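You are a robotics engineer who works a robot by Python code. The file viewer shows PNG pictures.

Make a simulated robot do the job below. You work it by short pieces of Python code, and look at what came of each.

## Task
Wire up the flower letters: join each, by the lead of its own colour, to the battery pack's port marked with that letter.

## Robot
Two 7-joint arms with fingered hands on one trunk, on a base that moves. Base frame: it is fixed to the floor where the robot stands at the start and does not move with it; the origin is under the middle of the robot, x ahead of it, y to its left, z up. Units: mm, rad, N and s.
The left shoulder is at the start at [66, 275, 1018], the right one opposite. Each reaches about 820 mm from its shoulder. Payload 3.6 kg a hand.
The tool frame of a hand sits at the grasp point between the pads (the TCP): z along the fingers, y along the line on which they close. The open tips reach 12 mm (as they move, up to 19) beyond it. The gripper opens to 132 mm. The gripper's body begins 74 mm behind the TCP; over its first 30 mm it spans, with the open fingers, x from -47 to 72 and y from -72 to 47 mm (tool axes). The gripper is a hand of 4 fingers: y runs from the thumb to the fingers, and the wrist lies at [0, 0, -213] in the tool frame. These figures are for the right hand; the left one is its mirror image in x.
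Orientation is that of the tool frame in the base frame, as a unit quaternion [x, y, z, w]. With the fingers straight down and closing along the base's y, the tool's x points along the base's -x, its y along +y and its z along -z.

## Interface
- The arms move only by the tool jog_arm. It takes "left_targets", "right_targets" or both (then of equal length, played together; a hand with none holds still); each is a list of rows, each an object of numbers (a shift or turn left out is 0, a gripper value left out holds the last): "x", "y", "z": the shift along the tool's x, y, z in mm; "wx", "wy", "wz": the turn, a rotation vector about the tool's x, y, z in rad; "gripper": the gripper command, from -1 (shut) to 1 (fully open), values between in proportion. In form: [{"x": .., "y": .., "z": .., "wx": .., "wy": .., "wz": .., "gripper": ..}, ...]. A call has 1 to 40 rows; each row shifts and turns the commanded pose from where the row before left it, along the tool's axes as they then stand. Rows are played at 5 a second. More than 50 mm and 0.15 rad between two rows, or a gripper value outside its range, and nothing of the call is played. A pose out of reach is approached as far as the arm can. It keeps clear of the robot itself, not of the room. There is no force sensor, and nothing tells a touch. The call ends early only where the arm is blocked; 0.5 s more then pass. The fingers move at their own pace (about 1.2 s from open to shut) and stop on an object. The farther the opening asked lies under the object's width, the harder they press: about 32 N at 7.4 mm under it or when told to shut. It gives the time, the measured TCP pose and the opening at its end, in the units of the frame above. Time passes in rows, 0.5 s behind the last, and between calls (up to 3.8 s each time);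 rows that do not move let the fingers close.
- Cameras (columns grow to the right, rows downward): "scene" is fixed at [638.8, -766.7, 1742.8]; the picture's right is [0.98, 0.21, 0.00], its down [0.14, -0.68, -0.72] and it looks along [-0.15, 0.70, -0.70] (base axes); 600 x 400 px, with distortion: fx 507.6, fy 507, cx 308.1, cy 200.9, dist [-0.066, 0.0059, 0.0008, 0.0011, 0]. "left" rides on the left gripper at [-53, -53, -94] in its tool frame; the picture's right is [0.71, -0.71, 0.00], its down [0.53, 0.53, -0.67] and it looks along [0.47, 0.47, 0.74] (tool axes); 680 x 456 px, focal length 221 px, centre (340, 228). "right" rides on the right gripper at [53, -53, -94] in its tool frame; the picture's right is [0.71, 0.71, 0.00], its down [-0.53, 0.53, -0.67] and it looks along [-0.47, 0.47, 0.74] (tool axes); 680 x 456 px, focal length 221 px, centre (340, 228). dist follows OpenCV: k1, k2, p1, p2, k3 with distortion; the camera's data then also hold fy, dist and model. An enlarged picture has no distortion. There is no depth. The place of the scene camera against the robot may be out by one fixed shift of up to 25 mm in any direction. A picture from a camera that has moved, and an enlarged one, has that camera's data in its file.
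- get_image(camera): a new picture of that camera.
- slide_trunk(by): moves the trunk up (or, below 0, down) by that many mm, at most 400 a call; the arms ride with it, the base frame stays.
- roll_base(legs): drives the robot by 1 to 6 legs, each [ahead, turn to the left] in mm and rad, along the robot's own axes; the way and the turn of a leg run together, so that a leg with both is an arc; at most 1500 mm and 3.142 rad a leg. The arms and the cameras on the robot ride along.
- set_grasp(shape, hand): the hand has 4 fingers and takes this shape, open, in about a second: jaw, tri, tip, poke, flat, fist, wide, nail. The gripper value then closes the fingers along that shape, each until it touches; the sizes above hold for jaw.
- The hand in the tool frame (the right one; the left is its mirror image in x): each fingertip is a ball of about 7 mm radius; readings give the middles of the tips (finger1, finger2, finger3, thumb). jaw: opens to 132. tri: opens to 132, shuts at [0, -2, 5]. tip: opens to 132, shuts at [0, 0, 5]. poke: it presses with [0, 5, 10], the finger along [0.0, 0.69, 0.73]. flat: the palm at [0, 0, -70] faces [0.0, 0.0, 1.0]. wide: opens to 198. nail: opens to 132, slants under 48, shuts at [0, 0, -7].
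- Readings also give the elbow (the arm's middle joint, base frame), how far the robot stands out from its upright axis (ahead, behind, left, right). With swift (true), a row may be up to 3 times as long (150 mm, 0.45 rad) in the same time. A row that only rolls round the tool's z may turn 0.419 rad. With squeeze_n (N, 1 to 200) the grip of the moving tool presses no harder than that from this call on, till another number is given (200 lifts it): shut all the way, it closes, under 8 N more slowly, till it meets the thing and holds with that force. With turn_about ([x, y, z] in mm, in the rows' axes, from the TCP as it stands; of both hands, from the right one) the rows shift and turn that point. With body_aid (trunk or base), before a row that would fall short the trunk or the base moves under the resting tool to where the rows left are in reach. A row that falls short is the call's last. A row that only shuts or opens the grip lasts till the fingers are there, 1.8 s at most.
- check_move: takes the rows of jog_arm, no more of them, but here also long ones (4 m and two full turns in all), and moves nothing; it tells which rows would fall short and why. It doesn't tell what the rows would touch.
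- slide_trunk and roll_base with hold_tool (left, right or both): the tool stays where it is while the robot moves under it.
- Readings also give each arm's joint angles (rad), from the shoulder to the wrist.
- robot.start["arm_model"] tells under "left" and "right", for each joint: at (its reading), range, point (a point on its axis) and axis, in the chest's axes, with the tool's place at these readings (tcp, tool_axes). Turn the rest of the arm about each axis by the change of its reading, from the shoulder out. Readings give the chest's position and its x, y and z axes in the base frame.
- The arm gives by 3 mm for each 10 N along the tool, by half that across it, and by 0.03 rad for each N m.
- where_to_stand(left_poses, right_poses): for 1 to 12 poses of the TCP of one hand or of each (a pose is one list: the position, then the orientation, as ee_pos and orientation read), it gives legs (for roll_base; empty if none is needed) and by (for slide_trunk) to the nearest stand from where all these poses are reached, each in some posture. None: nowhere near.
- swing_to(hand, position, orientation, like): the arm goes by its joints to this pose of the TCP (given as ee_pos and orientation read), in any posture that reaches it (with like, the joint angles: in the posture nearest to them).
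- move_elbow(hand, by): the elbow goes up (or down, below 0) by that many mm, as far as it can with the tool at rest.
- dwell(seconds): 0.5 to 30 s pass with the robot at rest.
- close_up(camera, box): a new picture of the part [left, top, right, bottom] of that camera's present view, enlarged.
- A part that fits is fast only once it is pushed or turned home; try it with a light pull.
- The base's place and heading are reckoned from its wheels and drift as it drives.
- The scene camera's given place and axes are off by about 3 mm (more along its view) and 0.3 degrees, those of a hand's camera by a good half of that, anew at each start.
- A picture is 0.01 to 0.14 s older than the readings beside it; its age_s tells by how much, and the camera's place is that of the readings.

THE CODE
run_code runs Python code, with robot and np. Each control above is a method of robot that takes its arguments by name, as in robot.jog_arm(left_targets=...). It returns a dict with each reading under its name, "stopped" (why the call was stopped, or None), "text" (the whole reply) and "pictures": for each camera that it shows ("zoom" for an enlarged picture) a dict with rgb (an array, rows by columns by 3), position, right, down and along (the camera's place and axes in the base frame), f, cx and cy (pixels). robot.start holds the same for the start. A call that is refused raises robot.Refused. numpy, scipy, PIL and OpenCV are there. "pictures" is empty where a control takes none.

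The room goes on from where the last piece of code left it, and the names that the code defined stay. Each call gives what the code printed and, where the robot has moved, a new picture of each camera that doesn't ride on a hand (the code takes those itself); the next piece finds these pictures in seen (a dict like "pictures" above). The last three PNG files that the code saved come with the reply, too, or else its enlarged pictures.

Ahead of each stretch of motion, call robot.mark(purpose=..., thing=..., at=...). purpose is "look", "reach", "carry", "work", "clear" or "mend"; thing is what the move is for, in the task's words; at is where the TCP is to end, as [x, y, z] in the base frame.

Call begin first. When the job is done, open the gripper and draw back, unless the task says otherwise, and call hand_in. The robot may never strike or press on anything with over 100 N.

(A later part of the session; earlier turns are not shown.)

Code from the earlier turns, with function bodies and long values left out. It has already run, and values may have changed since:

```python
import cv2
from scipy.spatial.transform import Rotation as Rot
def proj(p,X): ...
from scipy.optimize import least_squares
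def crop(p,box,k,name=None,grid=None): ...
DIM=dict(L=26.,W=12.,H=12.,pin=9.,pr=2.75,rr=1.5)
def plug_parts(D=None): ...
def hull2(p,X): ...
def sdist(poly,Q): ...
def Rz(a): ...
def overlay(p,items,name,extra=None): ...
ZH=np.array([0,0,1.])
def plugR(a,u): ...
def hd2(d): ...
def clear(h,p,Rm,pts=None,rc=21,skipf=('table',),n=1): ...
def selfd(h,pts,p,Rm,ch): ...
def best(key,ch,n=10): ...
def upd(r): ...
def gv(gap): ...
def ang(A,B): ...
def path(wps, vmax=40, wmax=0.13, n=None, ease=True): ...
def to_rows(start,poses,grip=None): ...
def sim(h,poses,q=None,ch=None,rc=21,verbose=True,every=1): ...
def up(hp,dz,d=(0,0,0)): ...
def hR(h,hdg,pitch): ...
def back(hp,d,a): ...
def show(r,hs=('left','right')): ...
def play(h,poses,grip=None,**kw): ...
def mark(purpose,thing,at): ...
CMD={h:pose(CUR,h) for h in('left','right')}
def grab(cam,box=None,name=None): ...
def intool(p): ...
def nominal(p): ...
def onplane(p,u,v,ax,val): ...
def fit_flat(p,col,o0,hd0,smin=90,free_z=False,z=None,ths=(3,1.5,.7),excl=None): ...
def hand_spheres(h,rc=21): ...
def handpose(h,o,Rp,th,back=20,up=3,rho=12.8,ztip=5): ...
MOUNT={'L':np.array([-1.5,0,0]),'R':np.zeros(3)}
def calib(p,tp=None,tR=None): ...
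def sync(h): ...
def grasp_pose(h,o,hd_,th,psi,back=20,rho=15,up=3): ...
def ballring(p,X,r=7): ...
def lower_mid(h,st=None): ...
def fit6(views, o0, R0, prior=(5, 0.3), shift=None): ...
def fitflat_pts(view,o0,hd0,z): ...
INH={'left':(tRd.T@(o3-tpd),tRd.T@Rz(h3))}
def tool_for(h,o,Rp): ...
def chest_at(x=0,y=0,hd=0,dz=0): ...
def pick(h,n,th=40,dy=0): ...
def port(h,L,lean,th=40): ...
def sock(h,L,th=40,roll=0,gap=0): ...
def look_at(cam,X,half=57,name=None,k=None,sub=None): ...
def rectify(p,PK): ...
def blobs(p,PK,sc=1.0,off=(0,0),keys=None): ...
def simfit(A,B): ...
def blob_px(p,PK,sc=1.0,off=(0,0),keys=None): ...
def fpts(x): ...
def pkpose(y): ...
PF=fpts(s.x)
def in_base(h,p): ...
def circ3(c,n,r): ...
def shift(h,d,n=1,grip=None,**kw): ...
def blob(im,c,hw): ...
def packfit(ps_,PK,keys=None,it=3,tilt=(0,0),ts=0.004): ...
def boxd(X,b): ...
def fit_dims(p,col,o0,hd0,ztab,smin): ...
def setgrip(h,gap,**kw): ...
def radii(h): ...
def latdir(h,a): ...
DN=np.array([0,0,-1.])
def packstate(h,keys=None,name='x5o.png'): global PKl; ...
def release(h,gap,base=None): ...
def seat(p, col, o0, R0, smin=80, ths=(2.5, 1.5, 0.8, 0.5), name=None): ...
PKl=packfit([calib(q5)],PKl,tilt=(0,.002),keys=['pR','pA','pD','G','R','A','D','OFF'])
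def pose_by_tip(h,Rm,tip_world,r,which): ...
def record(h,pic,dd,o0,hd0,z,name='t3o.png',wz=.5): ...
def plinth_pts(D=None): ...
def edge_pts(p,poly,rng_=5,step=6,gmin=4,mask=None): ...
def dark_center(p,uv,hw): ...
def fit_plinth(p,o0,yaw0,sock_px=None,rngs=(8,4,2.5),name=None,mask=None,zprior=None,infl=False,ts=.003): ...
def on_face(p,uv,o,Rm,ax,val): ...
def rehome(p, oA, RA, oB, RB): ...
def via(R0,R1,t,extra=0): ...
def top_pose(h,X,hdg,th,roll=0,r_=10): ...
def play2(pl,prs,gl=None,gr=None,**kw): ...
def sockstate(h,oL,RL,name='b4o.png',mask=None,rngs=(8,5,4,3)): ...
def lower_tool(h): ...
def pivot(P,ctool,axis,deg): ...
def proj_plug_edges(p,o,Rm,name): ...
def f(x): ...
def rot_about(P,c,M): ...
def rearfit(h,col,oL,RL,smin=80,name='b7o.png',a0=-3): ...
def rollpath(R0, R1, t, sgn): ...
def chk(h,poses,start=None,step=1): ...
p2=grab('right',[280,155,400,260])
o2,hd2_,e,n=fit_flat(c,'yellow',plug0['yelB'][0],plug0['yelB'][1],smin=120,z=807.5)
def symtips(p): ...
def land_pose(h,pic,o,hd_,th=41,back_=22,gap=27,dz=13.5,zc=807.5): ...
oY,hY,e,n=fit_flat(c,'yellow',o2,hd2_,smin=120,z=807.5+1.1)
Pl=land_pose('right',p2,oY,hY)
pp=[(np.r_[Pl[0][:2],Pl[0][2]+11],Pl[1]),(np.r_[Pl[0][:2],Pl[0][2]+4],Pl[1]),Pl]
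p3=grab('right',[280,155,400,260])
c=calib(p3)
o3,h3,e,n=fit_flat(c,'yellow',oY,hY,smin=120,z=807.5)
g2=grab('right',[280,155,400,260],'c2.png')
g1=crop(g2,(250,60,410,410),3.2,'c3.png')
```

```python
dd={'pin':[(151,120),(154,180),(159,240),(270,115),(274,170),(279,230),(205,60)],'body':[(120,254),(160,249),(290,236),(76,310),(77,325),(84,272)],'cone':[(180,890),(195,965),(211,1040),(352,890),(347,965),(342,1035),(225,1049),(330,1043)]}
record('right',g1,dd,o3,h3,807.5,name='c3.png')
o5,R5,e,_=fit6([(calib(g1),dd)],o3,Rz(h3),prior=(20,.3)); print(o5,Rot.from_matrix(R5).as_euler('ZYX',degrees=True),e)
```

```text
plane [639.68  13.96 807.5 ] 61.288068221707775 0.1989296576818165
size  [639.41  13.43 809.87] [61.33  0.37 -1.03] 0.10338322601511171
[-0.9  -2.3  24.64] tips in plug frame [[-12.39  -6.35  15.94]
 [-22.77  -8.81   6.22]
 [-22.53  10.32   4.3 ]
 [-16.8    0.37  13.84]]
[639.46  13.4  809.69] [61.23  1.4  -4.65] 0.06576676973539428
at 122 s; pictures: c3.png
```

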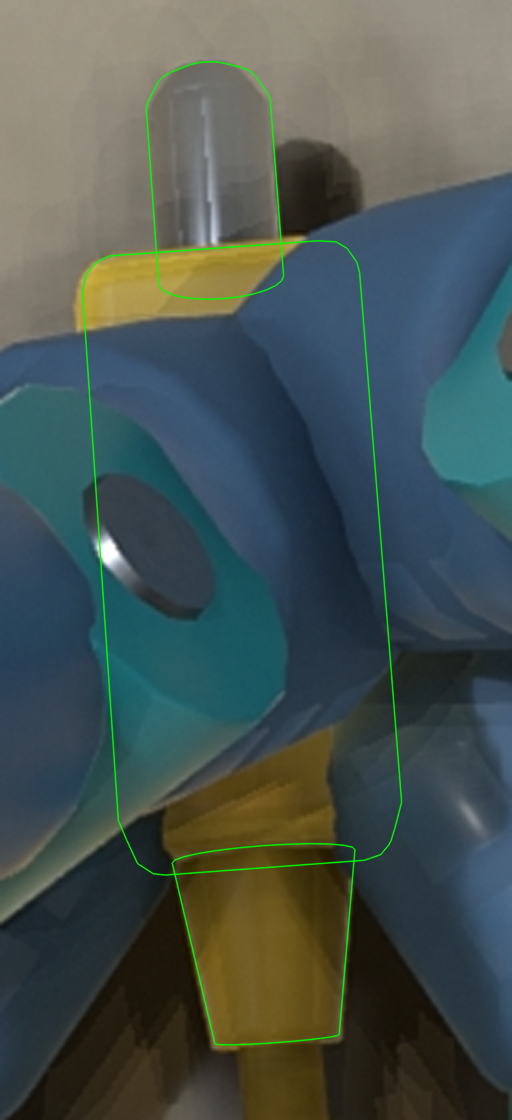

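```python
record('right',g1,dd,o3,h3,807.5,name='c3.png',wz=.8)
print(PF)
portR=PKl[0]+30*PKl[1][:,0]+[-.5,-1.5,0]; portR[2]=841; print(portR)
RpR=plugR([0,0,-1],hd2(-102))
Hp=tool_for('right',portR+[0,0,25],RpR); print(Hp[0])
C0=CMD['right']
def rp(t): return rollpath(C0[1],Hp[1],t,1)[0]
W=[C0,(C0[0]+[0,0,25],rp(.01)),(np.array([632,45,895.]),rp(.25)),(np.array([636,120,925.]),rp(.6)),(np.array([642,200,920.]),rp(.93)),Hp]
pc=path(W); print(len(pc),np.degrees(rollpath(C0[1],Hp[1],1,1)[1])); sim('right',pc,rc=14,every=2); r=chk('right',pc)
```

```text
plane [639.68  13.96 807.5 ] 61.288068221707775 0.1989296576818165
size  [639.41  13.43 809.87] [61.33  0.37 -1.03] 0.10338322601511171
[-0.59 -2.58 24.04] tips in plug frame [[-12.21  -6.34  15.23]
 [-22.59  -8.81   5.51]
 [-22.35  10.32   3.59]
 [-16.61   0.37  13.13]]
{'pG': array([0. , 0. , 0.4]), 'pR': array([30. ,  0. ,  0.4]), 'pA': array([60. ,  0. ,  0.4]), 'pD': array([90. ,  0. ,  0.4]), 'G': array([ -0.19, -24.23,   0.  ]), 'R': array([ 29.86, -23.73,   0.  ]), 'A': array([ 59.89, -24.44,   0.  ]), 'D': array([ 89.83, -23.89,   0.  ]), '6V': array([-0.43, 28.25,  0.  ]), 'OFF': array([54.76, 28.34,  0.  ])}
[647.2  231.22 841.  ]
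[643.3  217.02 885.18]
26 168.1383285061277
0 [630.49  -3.54 836.4 ] err 0.000 mar 0.42 self 259 elb [ 483. -369. 1140.] (28.8, 'Ap', 'finger') [1.14, 1.03, -1.67, 1.79, 0.22, -0.37, -2.59]
2 [630.76   6.02 871.5 ] err 0.000 mar 0.50 self 261 elb [ 487. -368. 1166.] (37.9, 'Rp', 'finger') [1.23, 1.07, -1.68, 1.84, 0.41, -0.38, -2.5]
4 [631.3   24.38 884.68] err 0.000 mar 0.62 self 262 elb [ 491. -357. 1170.] (37.1, 'Rl', 'finger') [1.26, 1.04, -1.66, 1.83, 0.58, -0.38, -2.38]
6 [631.95  43.8  894.31] err 0.000 mar 0.72 self 264 elb [ 497. -343. 1174.] (32.1, 'Rl', 'finger') [1.3, 1.0, -1.64, 1.79, 0.76, -0.4, -2.27]
8 [632.73  61.91 905.04] err 0.000 mar 0.76 self 265 elb [ 502. -327. 1181.] (21.8, 'Al', 'camera') [1.34, 0.96, -1.63, 1.75, 0.96, -0.42, -2.18]
10 [633.6   79.22 914.29] err 0.000 mar 0.81 self 265 elb [ 505. -314. 1181.] (14.4, 'Al', 'camera') [1.35, 0.92, -1.59, 1.7, 1.12, -0.45, -2.07]
12 [634.59  96.71 921.26] err 0.000 mar 0.86 self 261 elb [ 507. -301. 1176.] (11.4, 'Al', 'camera') [1.35, 0.88, -1.54, 1.65, 1.23, -0.49, -1.93]
14 [635.74 115.82 924.87] err 0.000 mar 0.93 self 255 elb [ 509. -287. 1168.] (15.3, 'Al', 'camera') [1.34, 0.82, -1.49, 1.59, 1.31, -0.52, -1.77]
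16 [637.14 136.96 924.84] err 0.000 mar 1.01 self 248 elb [ 510. -269. 1158.] (23.6, 'Al', 'camera') [1.33, 0.76, -1.45, 1.51, 1.37, -0.55, -1.6]
18 [638.66 157.31 924.13] err 0.000 mar 1.09 self 239 elb [ 510. -248. 1150.] (34.8, 'Al', 'camera') [1.32, 0.69, -1.41, 1.41, 1.45, -0.59, -1.45]
20 [640.24 177.37 922.72] err 0.000 mar 1.01 self 230 elb [ 508. -225. 1143.] (45.2, 'Rl', 'palm') [1.32, 0.61, -1.38, 1.31, 1.53, -0.63, -1.31]
22 [641.84 197.92 920.31] err 0.000 mar 0.93 self 220 elb [ 504. -201. 1137.] (47.4, 'plugG', 'finger') [1.33, 0.53, -1.35, 1.19, 1.61, -0.67, -1.16]
24 [643.1  214.48 891.63] err 0.000 mar 0.83 self 206 elb [ 495. -175. 1117.] (20.0, 'plugG', 'finger') [1.29, 0.42, -1.33, 1.03, 1.67, -0.67, -1.1]
25 [643.3  217.02 885.18] err 0.000 mar 0.80 self 204 elb [ 493. -170. 1112.] (16.1, 'plugG', 'finger') [1.29, 0.4, -1.33, 0.99, 1.68, -0.67, -1.09]
every row is in reach
right fingertips at the last pose, as now bent (base frame): [[638.0, 217.0, 881.0], [637.0, 226.0, 891.0], [656.0, 224.0, 891.0], [644.0, 217.0, 885.0]]
at 122 s; pictures: scene, c3.png
```

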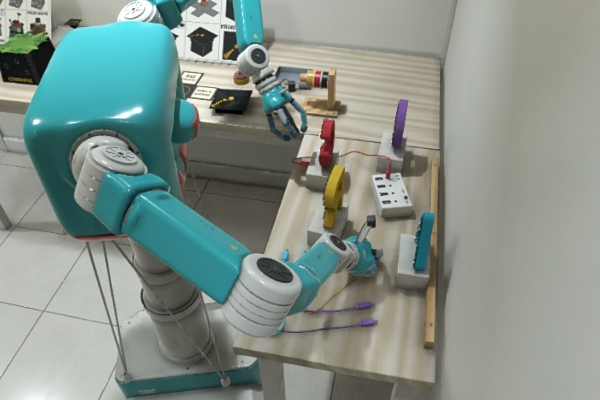

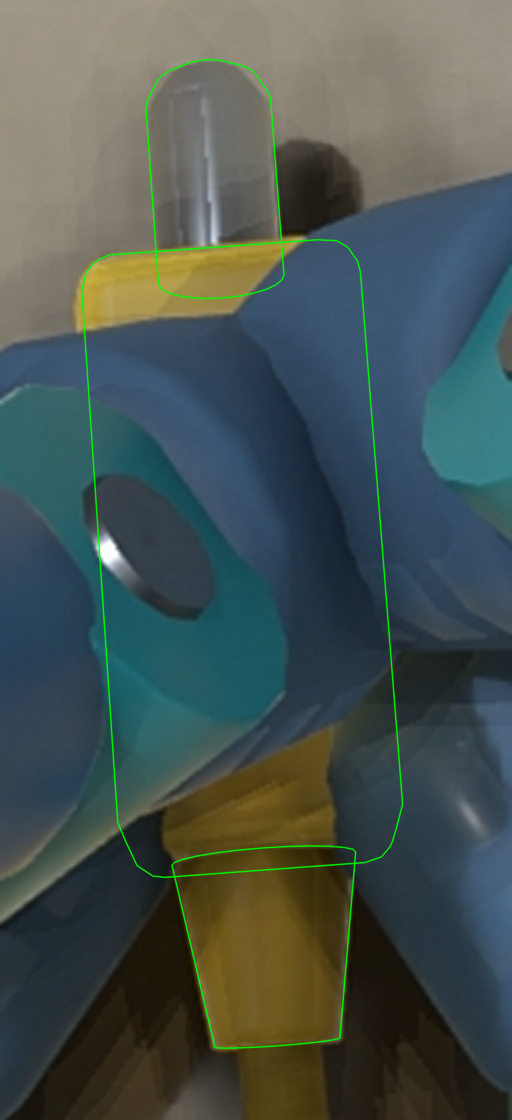

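```python
W=[C0,(C0[0]+[0,0,25],rp(.01)),(np.array([628,50,895.]),rp(.2)),(np.array([622,130,925.]),rp(.56)),(np.array([636,200,920.]),rp(.93)),Hp]
pc=path(W); print(len(pc)); print(sim('right',pc,rc=14,verbose=False)); print([clear('right',*P,rc=14)[0] for P in pc])
mark('carry','yellow lead plug to port R',tool_for('right',portR,RpR)[0])
play('right',pc[:3])
g3=grab('right',[280,155,400,260]); c=calib(g3); overlay(c,[(*in_base('right',g3),DIM)],'c3.png')
```

```text
26
(array([ 1.24,  0.39, -1.23,  0.99,  1.59, -0.72, -1.09]), (16.1, 'plugG', 'finger'))
[28.8, 34.5, 36.4, 35.5, 29.6, 25.3, 25.1, 25.5, 25.0, 24.6, 24.3, 23.5, 23.7, 21.8, 19.8, 19.1, 19.5, 20.9, 23.8, 29.7, 35.3, 39.0, 43.3, 31.9, 20.1, 16.1]
3 rows; off [-2.84 -1.47  1.3 ] rot mrad [ 0.89 -0.94  0.17]
stopped: None t 122.9
right [627.0, 10.1, 875.6] [0.911, 0.0, 0.213, -0.353] gap 5.3 
  tips [[7.2, -0.2, 5.2], [-0.4, 12.0, 3.9], [-15.5, 0.1, 4.3], [0.3, -0.2, 1.7]] 
  q [1.246, 1.068, -1.684, 1.869, 0.41, -0.398, -2.482] elbow [486.7, -366.9, 1168.4]
chest [69.5, 3.4, 1180.0] [0.9412, 0.3373, -0.0199] [64.3, 2.1, 0.342]
at 123 s; pictures: scene, c3.png
```

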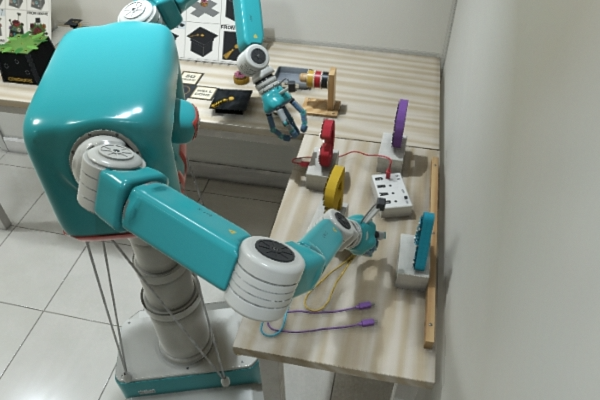

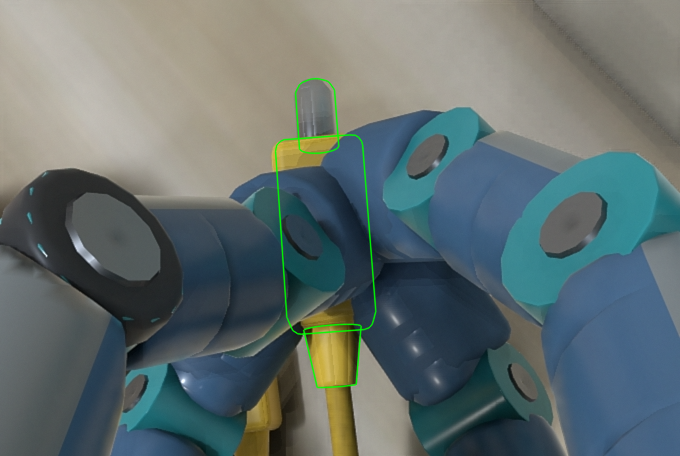

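```python
play('right',pc[3:])
g4=grab('right',None,'c2.png')
g3=grab('right',[280,155,400,260]); c=calib(g3); overlay(c,[(*in_base('right',g3),DIM)],'c3.png',[circ3(portR+(i-1)*30*PKl[1][:,0],ZH,3.3) for i in range(3)])
s=grab('scene',[240,130,450,350],'s1.png')
```

```text
23 rows; off [ 2.7  -1.72  3.02] rot mrad [ 2.15 -0.2   1.57]
stopped: None t 128.0
right [646.0, 215.3, 888.2] [-0.253, 0.901, 0.325, 0.137] gap 5.3 
  tips [[7.2, -0.2, 5.2], [-0.4, 12.0, 3.9], [-15.5, 0.1, 4.3], [0.3, -0.2, 1.7]] 
  q [1.243, 0.401, -1.223, 1.011, 1.581, -0.726, -1.08] elbow [491.9, -173.1, 1103.4]
chest [69.9, 2.9, 1179.9] [0.9412, 0.3373, -0.0198] [64.3, 2.1, 0.342]
at 129 s; pictures: scene, c2.png, c3.png, s1.png
```

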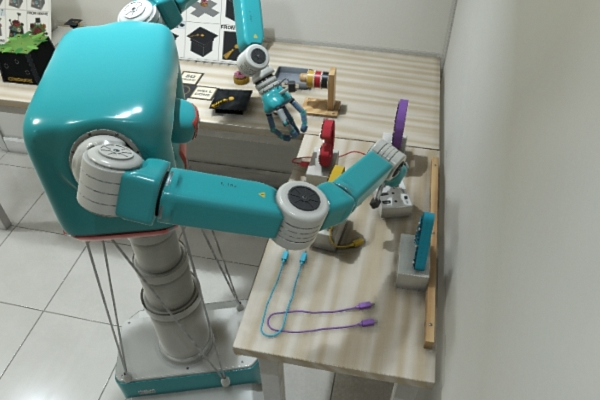

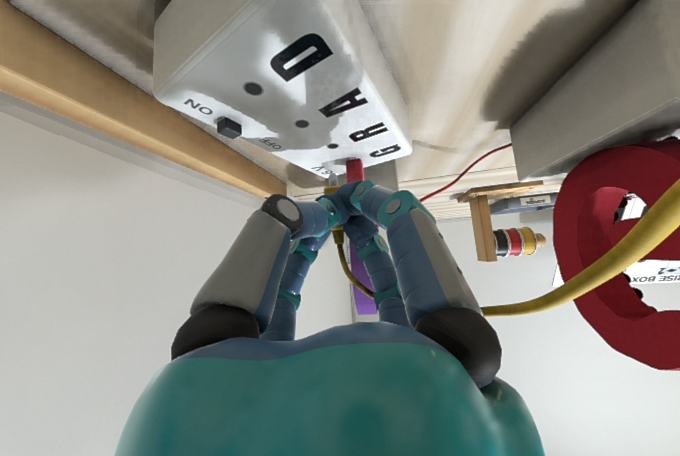

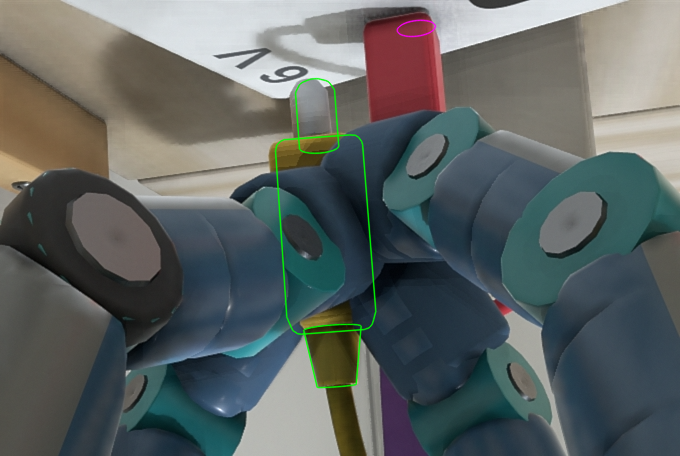

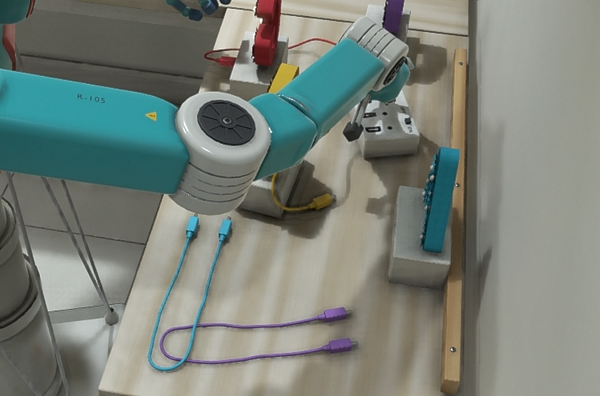

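```python
v4=grab('right',[200,10,470,191],'x4.png')
PKt=packfit([calib(v4)],(PKl[0]+[0,-1,2.5],PKl[1]),tilt=(0,.002),keys=['pR','pA','pD','G','R','A','D','OFF'])
cv=calib(v4); overlay(cv,[(*in_base('right',v4),DIM)],'x4.png',[circ3(PKt[0]+30*i*PKt[1][:,0]+[0,0,.4],ZH,3.3) for i in range(4)]+[circ3(PKt[0]+PKt[1]@PF[k],ZH,1) for k in['G','R','A','D','OFF']])
g5=crop(g3,(250,60,410,410),3.2,'c3.png')
```

```text
packfit [[]] cost 0.0 G [638.02, 260.12, 841.97] tilt [0. 2.]
at 133 s; pictures: x4.png, c3.png
```

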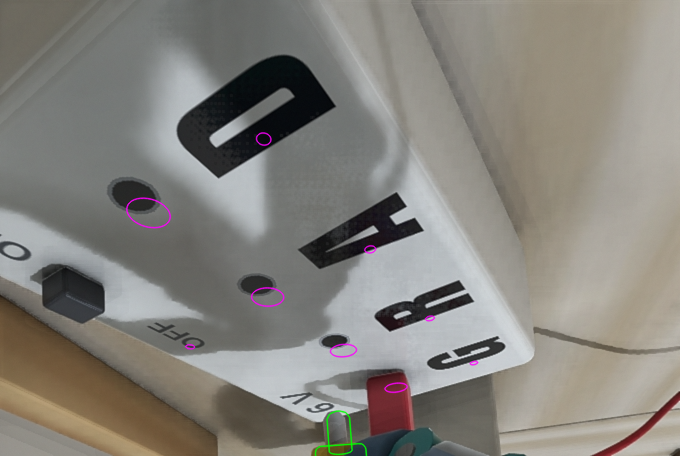

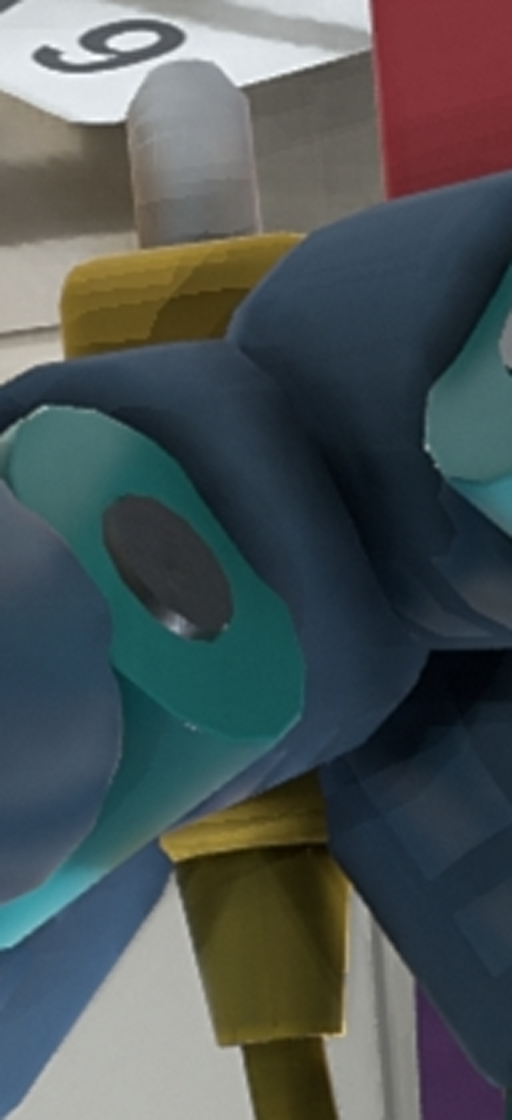

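```python
def packseed(c,PK,px):
    def mk(y): return PK[0]+y[:3],Rz(y[3])@PK[1]
    def f(y):
        o,Rm=mk(y); return np.r_[np.concatenate([proj(c,o+Rm@PF[k])-uv for k,uv in px.items()]),y[:3]/20,y[3]/.05]
    s=least_squares(f,np.zeros(4),x_scale=[1,1,1,.01]); print('seed',s.x,np.abs(s.fun).max()); return mk(s.x)
PKt=packseed(cv,PKt,{'pD':(134,195),'pA':(257,285),'pR':(334,342)})
PKt=packfit([cv],PKt,tilt=(0,.002),keys=['pR','pA','pD','G','R','A','D'])
def refit(h,pic,dd,prior=(1.0,.03),name='c3.png'):
    o0,R0=in_base(h,pic); c=calib(pic); pp=plug_parts(); piv=np.array([-21,0,0.])
    def mk(x):
        Rm=R0@Rot.from_rotvec(x[3:6]).as_matrix(); return o0+R0@(piv+x[:3])-Rm@piv,Rm
    def f(x):
        o,Rm=mk(x); sc_=np.dot(o-c['position'],c['along'])/c['f']
        return np.concatenate([sdist(hull2(c,o+pp[k]@Rm.T),np.array(Q,float))*sc_/.08 for k,Q in dd.items()]+[x[:3]/prior[0],x[3:6]/np.array([.1,prior[1],.1])])
    s=least_squares(f,np.zeros(6),loss='soft_l1',x_scale=[1,1,1,.05,.05,.05],jac='3-point'); o,Rm=mk(s.x)
    print('refit shift',s.x[:3],'rot deg',np.degrees(s.x[3:]),'res %.2f'%(np.std(s.fun[:-6])*.08))
    INH[h]=(pic['tR'].T@(o-pic['tp']),pic['tR'].T@Rm); overlay(c,[(o,Rm,DIM)],name)
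dd={'pin':[(128,120),(132,180),(139,240),(251,115),(255,170),(261,228),(187,59)],'body':[(110,255),(135,250),(290,232),(61,310),(64,350),(68,275)],'cone':[(182,890),(199,965),(217,1035),(347,900),(346,965),(345,1028),(230,1046),(335,1036)]}
refit('right',g5,dd)
o,Rm=in_base('right',v4); pR=PKt[0]+30*PKt[1][:,0]; print('tip - port',o+9.7*Rm[:,0]-pR,'axis',Rm[:,0],'port',pR)
overlay(cv,[(o,Rm,DIM)],'x4.png',[circ3(PKt[0]+30*i*PKt[1][:,0]+[0,0,.4],ZH,3.3) for i in range(4)]+[circ3(PKt[0]+PKt[1]@PF[k],ZH,1) for k in['G','R','A','D','OFF']])
```

```text
seed [ 2.06 -2.11 -1.44 -0.01] 0.2738889254595226
packfit [['pR', 'pA', 'pD', 'G', 'R', 'A', 'D']] cost 4.3 G [640.03, 258.51, 839.98] tilt [-0.1  2.2]
refit shift [0.13 0.13 0.23] rot deg [-4.12  0.62  1.58] res 0.07
tip - port [ 1.36 -0.54 19.19] axis [ 0.03  0.01 -1.  ] port [649.5  230.05 840.05]
at 133 s; pictures: c3.png, x4.png
```

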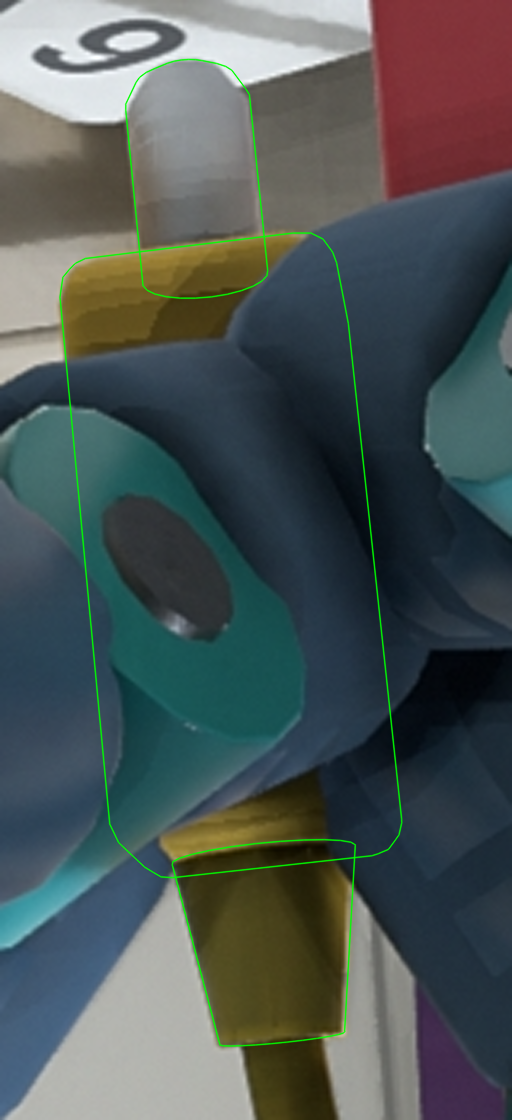

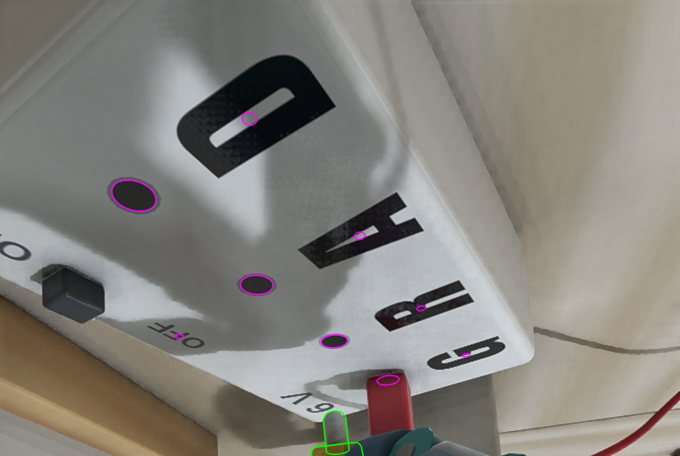

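```python
def align(a,b):
    ax=np.cross(a,b); s=np.linalg.norm(ax); return Rot.from_rotvec(ax/max(s,1e-9)*np.arctan2(s,a@b)).as_matrix()
def servo(h,pic,tip_des,a_des):
    o,Rm=in_base(h,pic); M=align(Rm[:,0],np.asarray(a_des,float)); tip=o+9.7*Rm[:,0]
    return CMD[h][0]+(tip_des+M@(pic['tp']-tip)-pic['tp']),M@CMD[h][1]
def packlook(h,i,keys,box=(200,10,470,230)):
    global PKt
    v=grab(h,box); c=calib(v); PKt=packfit([c],PKt,tilt=(0,.002),keys=keys)
    o,Rm=in_base(h,v); pR=PKt[0]+30*i*PKt[1][:,0]; print('tip - port',o+9.7*Rm[:,0]-pR,'axis',Rm[:,0],'port',pR)
    C=[circ3(PKt[0]+30*j*PKt[1][:,0]+[0,0,.4],ZH,3.3) for j in range(4)]
    overlay(c,[(o,Rm,DIM)],'x4.png',C)
    w=grab(h,[285,150,399,226]); overlay(calib(w),[(o,Rm,DIM)],'x5.png',C[i:i+1]); return v,pR,w
T=servo('right',v4,pR+[0,0,3.4],DN); print(T[0]-CMD['right'][0])
play('right',path([CMD['right'],T],vmax=9,n=3,ease=False))
v4,pR,w4=packlook('right',1,['pR','pA','pD','G','R','A','D'])
```

```text
[ -0.51   0.78 -15.54]
3 rows; off [ 0.61 -0.09  2.27] rot mrad [ 5.39 -2.32  1.98]
stopped: None t 137.5
right [643.4, 217.7, 871.9] [-0.249, 0.903, 0.326, 0.124] gap 5.3 
  tips [[7.2, -0.2, 5.2], [-0.4, 12.0, 3.9], [-15.5, 0.1, 4.3], [0.3, -0.2, 1.7]] 
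  q [1.222, 0.36, -1.204, 0.937, 1.616, -0.74, -1.143] elbow [486.7, -165.8, 1092.8]
chest [69.9, 3.0, 1179.9] [0.9412, 0.3372, -0.0199] [64.3, 2.1, 0.342]
packfit [['pA', 'pD', 'R', 'A', 'D']] cost 3.4 G [638.86, 258.89, 840.2] tilt [-2.9  5.4]
tip - port [-0.74  1.38  2.36] axis [ 0.  0. -1.] port [648.2  230.38 840.39]
at 138 s; pictures: scene, x4.png, x5.png
```

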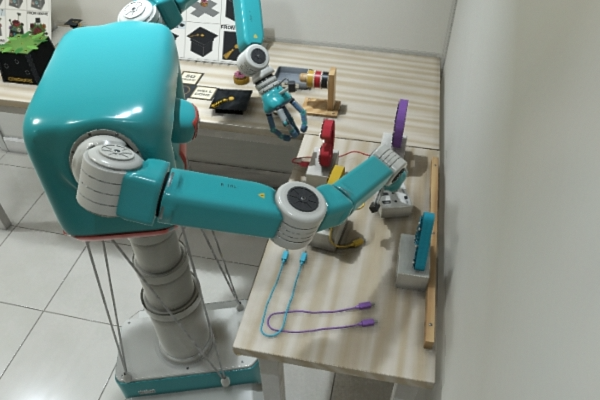

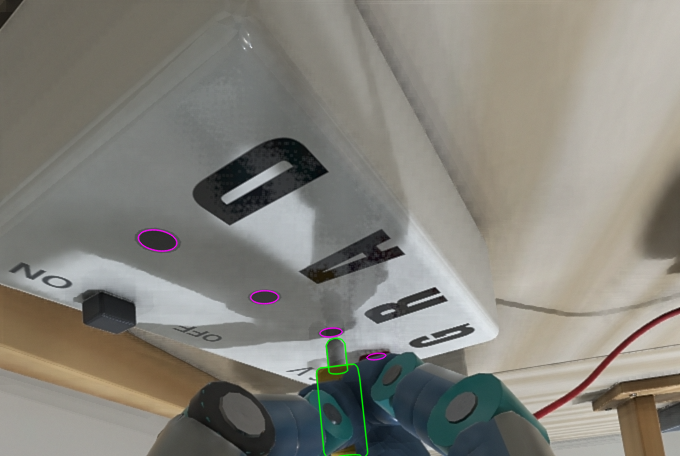

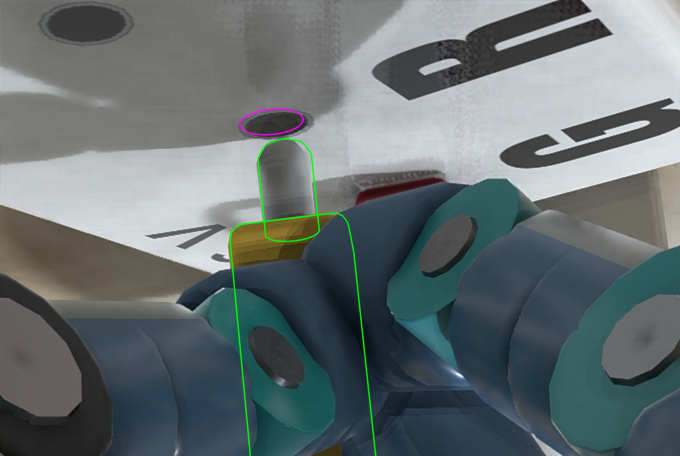

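```python
def packlook(h,i,keys,box=(200,10,470,230),px=None):
    global PKt
    v=grab(h,box); c=calib(v); PKt=packfit([c],PKt,tilt=(0,.002),keys=keys)
    o,Rm=in_base(h,v); pR=PKt[0]+30*i*PKt[1][:,0]; print('tip - port',o+9.7*Rm[:,0]-pR,'axis',Rm[:,0],'port',pR,'age',v.get('age_s'))
    C=[circ3(PKt[0]+30*j*PKt[1][:,0]+[0,0,.4],ZH,3.3) for j in range(4)]
    overlay(c,[(o,Rm,DIM)],'x4.png',C)
    w=grab(h,[285,150,399,226]); overlay(calib(w),[(o,Rm,DIM)],'x5.png',C[i:i+1]); return v,pR,w
v4,pR,w4=packlook('right',1,['pR','pA','pD','G','R','A','D'])
```

```text
packfit [['pA', 'pD', 'G', 'R', 'A', 'D']] cost 2.7 G [638.41, 259.29, 840.21] tilt [-1.7  4.8]
tip - port [-0.32  0.98  2.38] axis [ 0.  0. -1.] port [647.79 230.79 840.36] age 0.016
at 142 s; pictures: x4.png, x5.png
```

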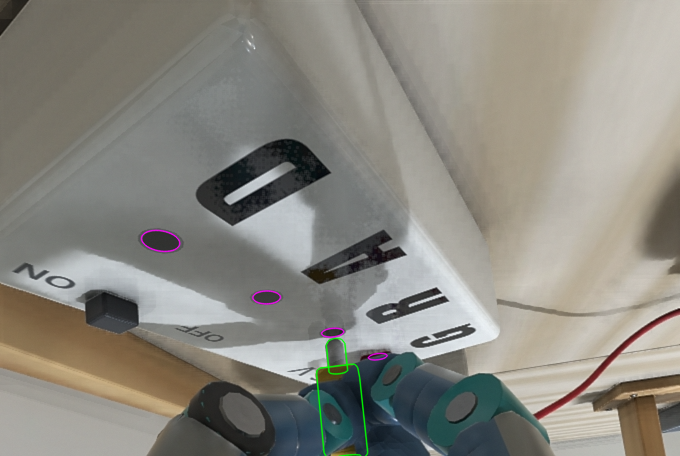

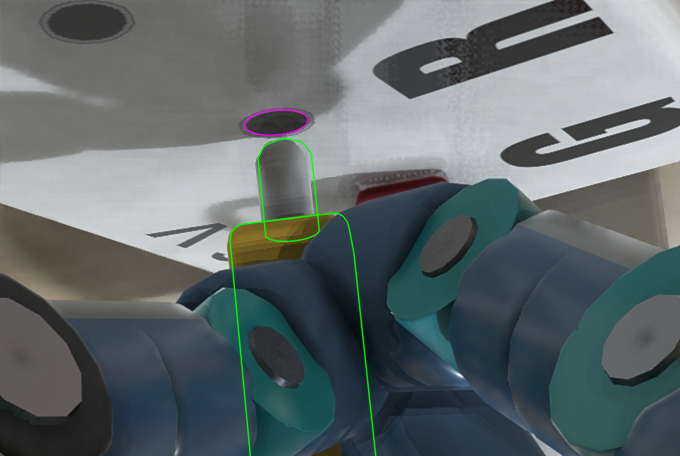

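```python
mark('work','yellow lead plug into port R',CMD['right'][0]+[0,0,-13])
B0=(CMD['right'][0]+[.4,-.7,0],CMD['right'][1]); ld=latdir('right',DN); print(ld)
play('right',[(B0[0]+[0,0,-1.5],B0[1]),(B0[0]+[0,0,-4],B0[1]),(B0[0]+[0,0,-7]+.2*ld,B0[1]),(B0[0]+[0,0,-10]+.5*ld,B0[1]),(B0[0]+[0,0,-12.5]+.8*ld,B0[1])])
v4,pR,w4=packlook('right',1,['pA','pD','R','A','D'],box=(200,40,470,230))
```

```text
[0.09 1.   0.  ]
5 rows; off [ 0.74 -0.79  7.67] rot mrad [ 7.44 -1.18  0.41]
stopped: None t 143.9
right [644.0, 217.1, 864.8] [-0.248, 0.903, 0.327, 0.124] gap 5.3 
  tips [[7.2, -0.2, 5.2], [-0.4, 12.0, 3.9], [-15.5, 0.1, 4.3], [0.3, -0.2, 1.7]] 
  q [1.208, 0.342, -1.196, 0.906, 1.62, -0.733, -1.173] elbow [481.5, -162.2, 1089.6]
chest [68.9, 3.1, 1180.5] [0.9412, 0.3373, -0.019] [64.3, 2.1, 0.342]
packfit [['pA', 'pD', 'R', 'A', 'D']] cost 5.6 G [638.97, 257.93, 841.4] tilt [-1.7 12.3]
tip - port [-0.04  1.87 -6.1 ] axis [ 0.    0.01 -1.  ] port [648.09 229.35 841.77] age 0.023
at 144 s; pictures: scene, x4.png, x5.png
```

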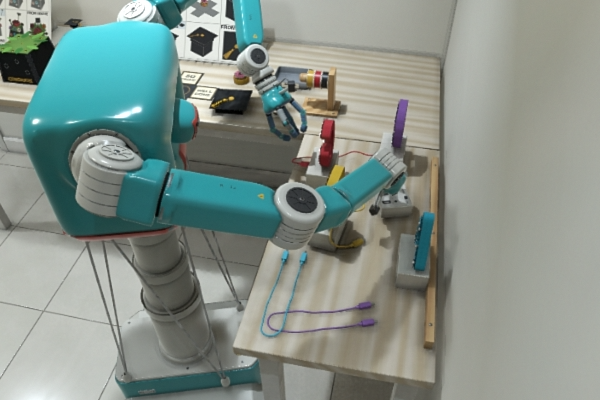

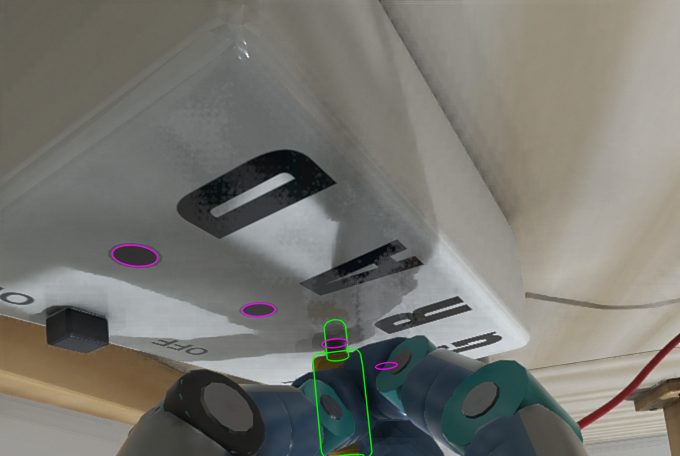

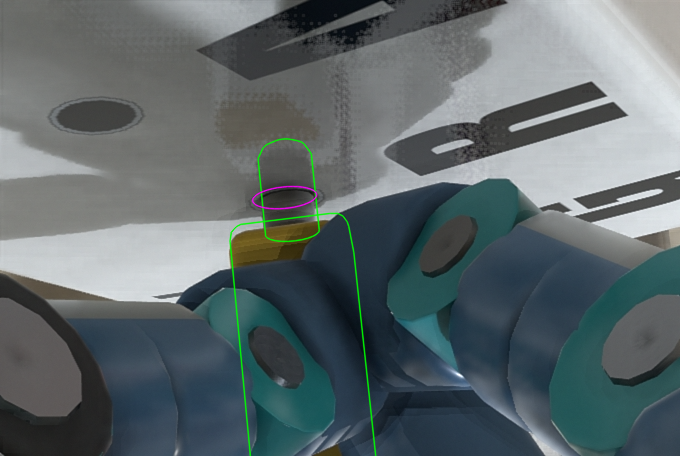

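```python
play('right',[(B0[0]+[0,0,-14]+.9*ld,B0[1]),(B0[0]+[0,0,-15.5]+1.0*ld,B0[1])])
v4,pR,w4=packlook('right',1,['pA','pD','A','D'],box=(200,40,470,230))
```

```text
2 rows; off [ 0.92 -1.09  6.77] rot mrad [ 7.04 -0.28 -1.89]
stopped: None t 144.9
right [644.2, 217.0, 860.9] [-0.247, 0.904, 0.327, 0.124] gap 5.3 
  tips [[7.2, -0.2, 5.2], [-0.4, 12.0, 3.9], [-15.5, 0.1, 4.3], [0.3, -0.2, 1.7]] 
  q [1.204, 0.339, -1.196, 0.901, 1.618, -0.731, -1.176] elbow [484.7, -163.0, 1085.4]
chest [69.1, 3.3, 1180.5] [0.9412, 0.3373, -0.0193] [64.3, 2.1, 0.342]
packfit [['pA', 'pD', 'D']] cost 2.3 G [639.9, 257.38, 840.2] tilt [-0.7 13.6]
tip - port [-0.52  2.38 -8.83] axis [ 0.  0. -1.] port [648.77 228.72 840.59] age 0.036
at 145 s; pictures: scene, x4.png, x5.png
```

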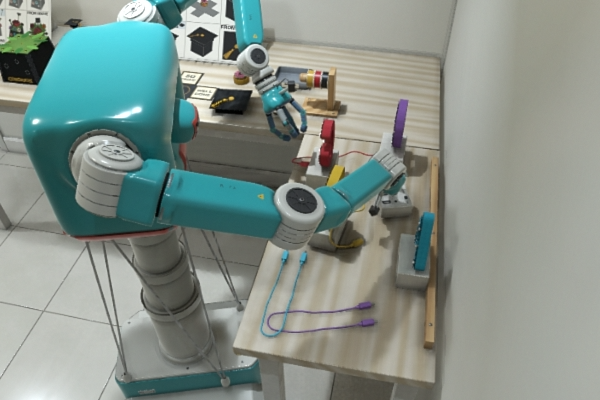

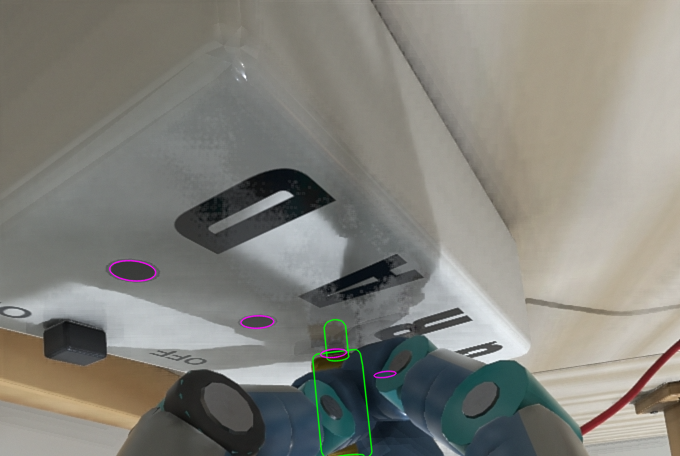

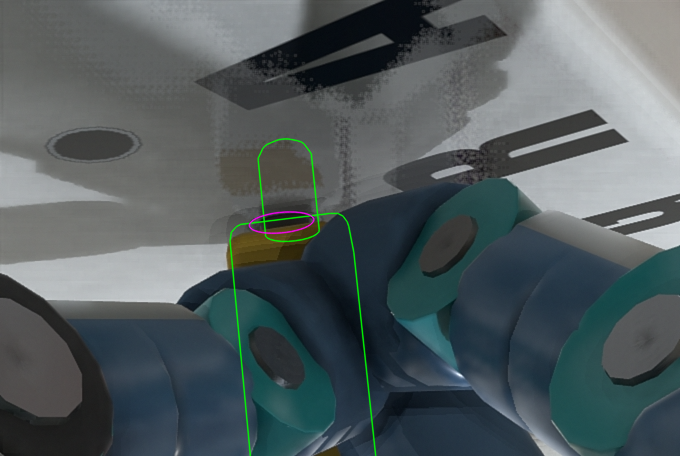

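```python
play('right',[(B0[0]+[0,0,-17]+1.0*ld,B0[1]),(B0[0]+[0,0,-18]+1.0*ld,B0[1])])
v4,pR,w4=packlook('right',1,['pA','pD','A','D'],box=(200,40,470,230))
crop(w4,(180,140,420,300),3,'c3.png');
```

```text
2 rows; off [ 1.32 -0.99  6.27] rot mrad [ 7.78 -1.44 -4.35]
stopped: None t 145.4
right [644.6, 217.1, 857.9] [-0.246, 0.904, 0.327, 0.125] gap 5.3 
  tips [[7.2, -0.2, 5.2], [-0.4, 12.0, 3.9], [-15.5, 0.1, 4.3], [0.3, -0.2, 1.7]] 
  q [1.201, 0.333, -1.194, 0.894, 1.62, -0.728, -1.183] elbow [482.5, -160.6, 1082.5]
chest [68.9, 3.2, 1180.5] [0.9412, 0.3373, -0.0191] [64.3, 2.1, 0.342]
packfit [['pA', 'pD', 'D']] cost 2.5 G [641.18, 257.98, 839.19] tilt [-4.3 10.2]
tip - port [ -1.09   1.96 -10.75] axis [ 0.    0.01 -1.  ] port [649.81 229.25 839.52] age 0.025
at 145 s; pictures: scene, x4.png, x5.png, c3.png
```

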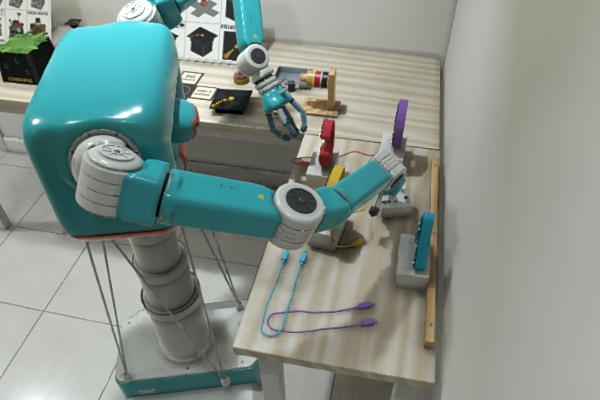

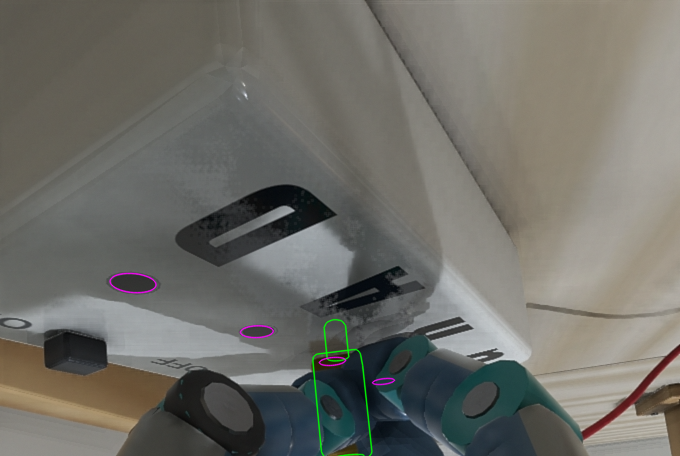

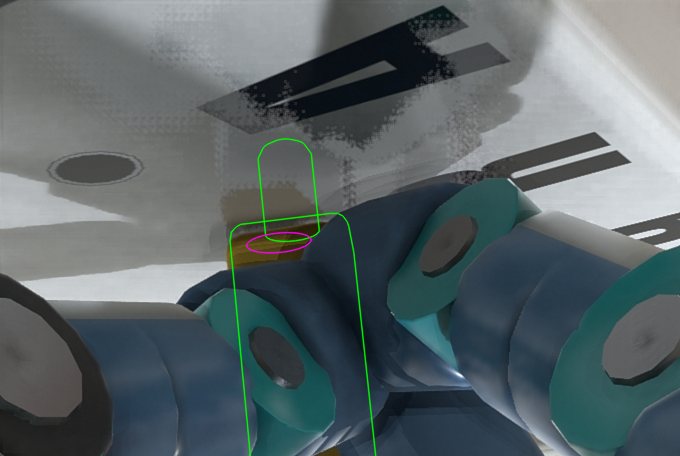

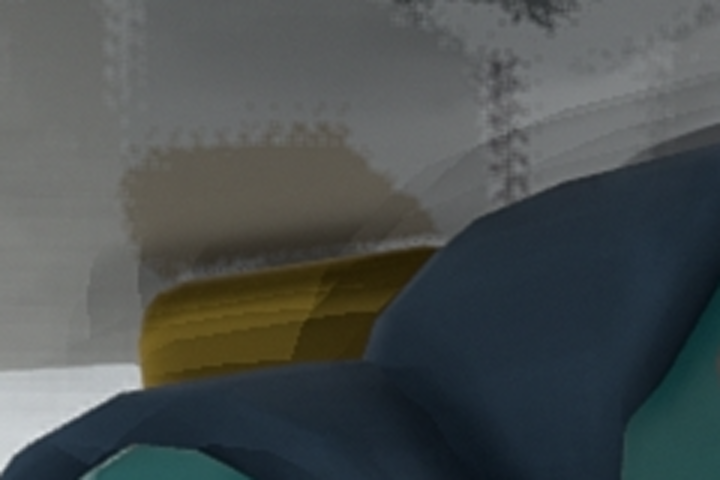

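```python
def imshift(a,b,box):
    A=cv2.cvtColor(np.asarray(a['rgb']).astype(np.uint8),cv2.COLOR_RGB2GRAY).astype(np.float32); B=cv2.cvtColor(np.asarray(b['rgb']).astype(np.uint8),cv2.COLOR_RGB2GRAY).astype(np.float32)
    T=A[box[1]:box[3],box[0]:box[2]]; r=cv2.matchTemplate(B,T,cv2.TM_CCOEFF_NORMED); y,x=np.unravel_index(r.argmax(),r.shape); return (int(x-box[0]),int(y-box[1]),round(float(r.max()),2))
play('right',[(B0[0]+[0,0,-19.5]+1.0*ld,B0[1])])
w5=grab('right',[285,150,399,226]); print('portA moved',imshift(w4,w5,(40,145,150,190)),'plug moved',imshift(w4,w5,(220,220,290,260)))
crop(w5,(180,140,420,300),3,'c2.png');
```

```text
1 rows; off [ 1.22 -0.69  7.57] rot mrad [11.8  -1.34 -1.55]
stopped: None t 145.8
right [644.5, 217.4, 857.7] [-0.247, 0.903, 0.329, 0.125] gap 5.3 
  tips [[7.2, -0.2, 5.2], [-0.4, 12.0, 3.9], [-15.5, 0.1, 4.3], [0.3, -0.2, 1.7]] 
  q [1.199, 0.332, -1.194, 0.892, 1.618, -0.726, -1.185] elbow [482.5, -158.8, 1083.0]
chest [68.7, 3.0, 1180.5] [0.9412, 0.3373, -0.0188] [64.3, 2.1, 0.342]
portA moved (-2, 0, 0.99) plug moved (0, 0, 0.99)
at 146 s; pictures: scene, c2.png
```

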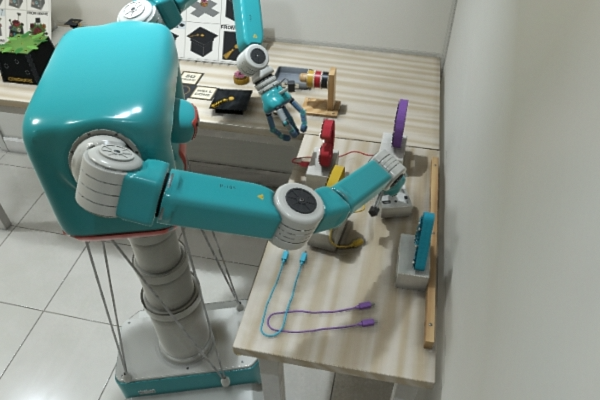

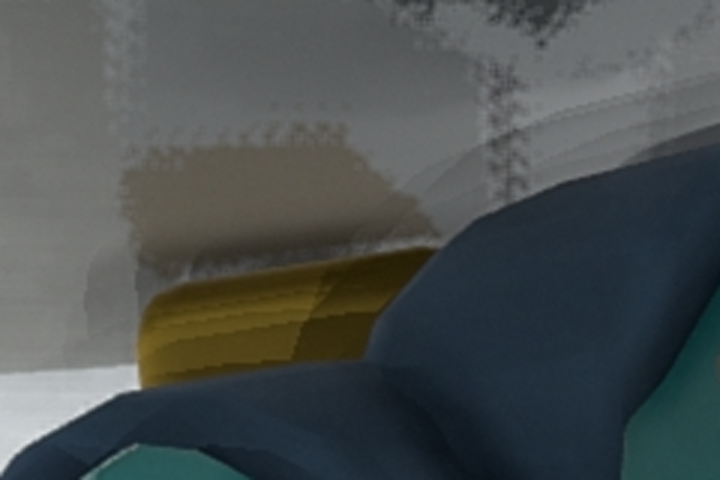

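```python
play('right',[(B0[0]+[0,0,-15]+.6*ld,B0[1]),(B0[0]+[0,0,-12]+.3*ld,B0[1])])
w6=grab('right',[285,150,399,226]); print('portA moved',imshift(w5,w6,(40,145,150,190)),'plug moved',imshift(w5,w6,(220,220,290,260)))
crop(w6,(180,140,420,300),3,'c2.png');
```

```text
2 rows; off [ 1.68 -0.89  1.77] rot mrad [ 0.47  0.28 -2.48]
stopped: None t 146.5
right [644.9, 216.5, 859.4] [-0.247, 0.905, 0.324, 0.123] gap 5.3 
  tips [[7.2, -0.2, 5.2], [0.4, 10.3, 4.3], [-15.5, 0.1, 4.3], [0.3, -0.2, 1.7]] 
  q [1.203, 0.339, -1.196, 0.904, 1.611, -0.735, -1.168] elbow [484.1, -162.2, 1085.1]
chest [70.1, 4.1, 1180.4] [0.9412, 0.3372, -0.0201] [64.3, 2.1, 0.342]
portA moved (1, -5, 0.97) plug moved (0, -3, 0.92)
at 146 s; pictures: scene, c2.png
```

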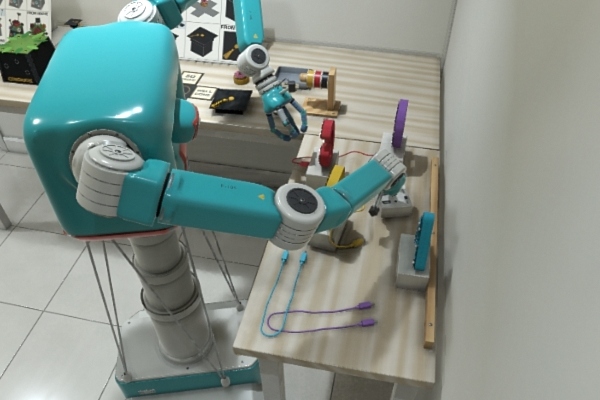

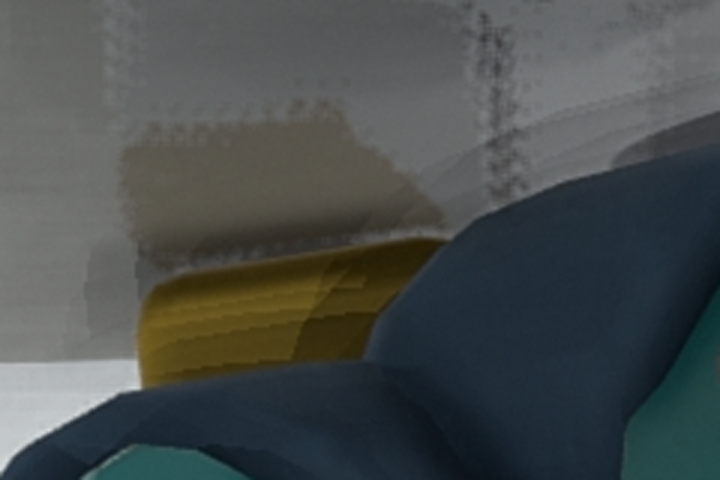

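```python
mark('clear','yellow lead plug in port R',CMD['right'][0]-50*CMD['right'][1][:,2])
release('right',25)
g4=grab('right',None,'c2.png'); w7=grab('right',[280,155,400,260],'c3.png')
```

```text
1 rows; off [-0.22 -0.39  2.17] rot mrad [1.53 1.94 0.23]
stopped: None t 147.8
right [643.0, 217.0, 859.8] [-0.248, 0.905, 0.325, 0.122] gap 25.2 
  tips [[18.5, 0.0, 5.3], [0.3, 22.0, 4.4], [-19.7, 0.2, 5.4], [0.1, -16.5, 5.1]] 
  q [1.204, 0.34, -1.196, 0.908, 1.613, -0.738, -1.166] elbow [484.1, -162.2, 1085.1]
chest [69.7, 3.8, 1180.6] [0.9412, 0.3373, -0.0197] [64.3, 2.1, 0.342]
radii [18.5, 22.0, 19.7, 16.5]
radii [18.5, 20.1, 19.7, 17.2]
radii [18.5, 18.5, 19.7, 18.5]
at 149 s; pictures: scene, c2.png, c3.png
```

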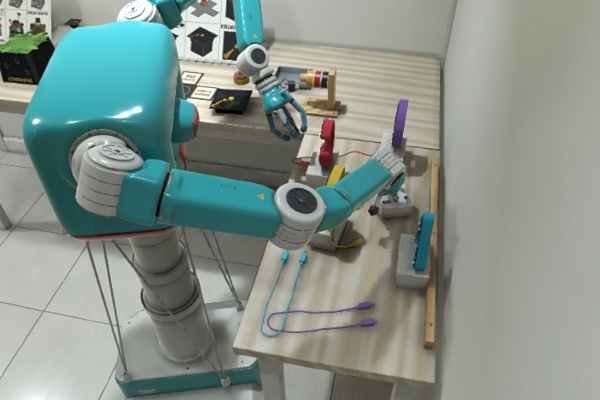

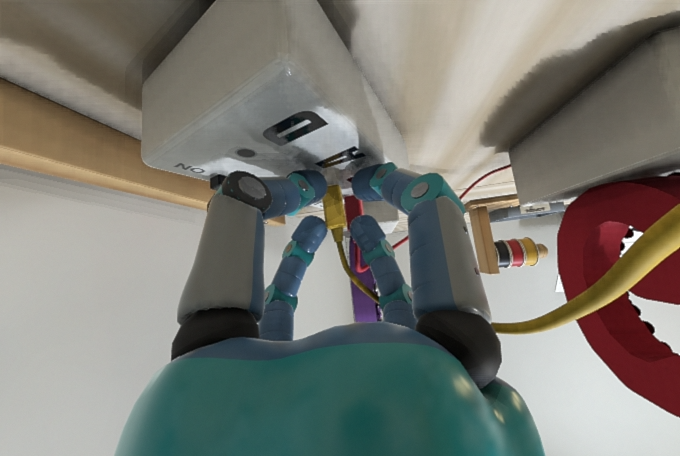

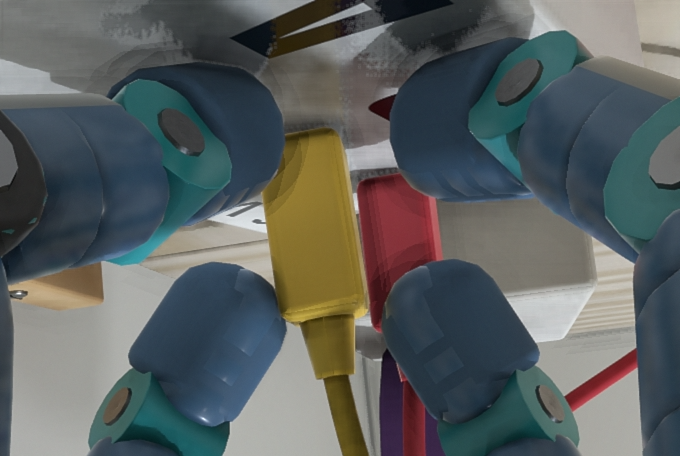

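```python
s=grab('scene',[300,205,400,272],'s1.png')
pL=grab('left',None,'c1.png')
```

```text
at 149 s; pictures: s1.png, c1.png
```

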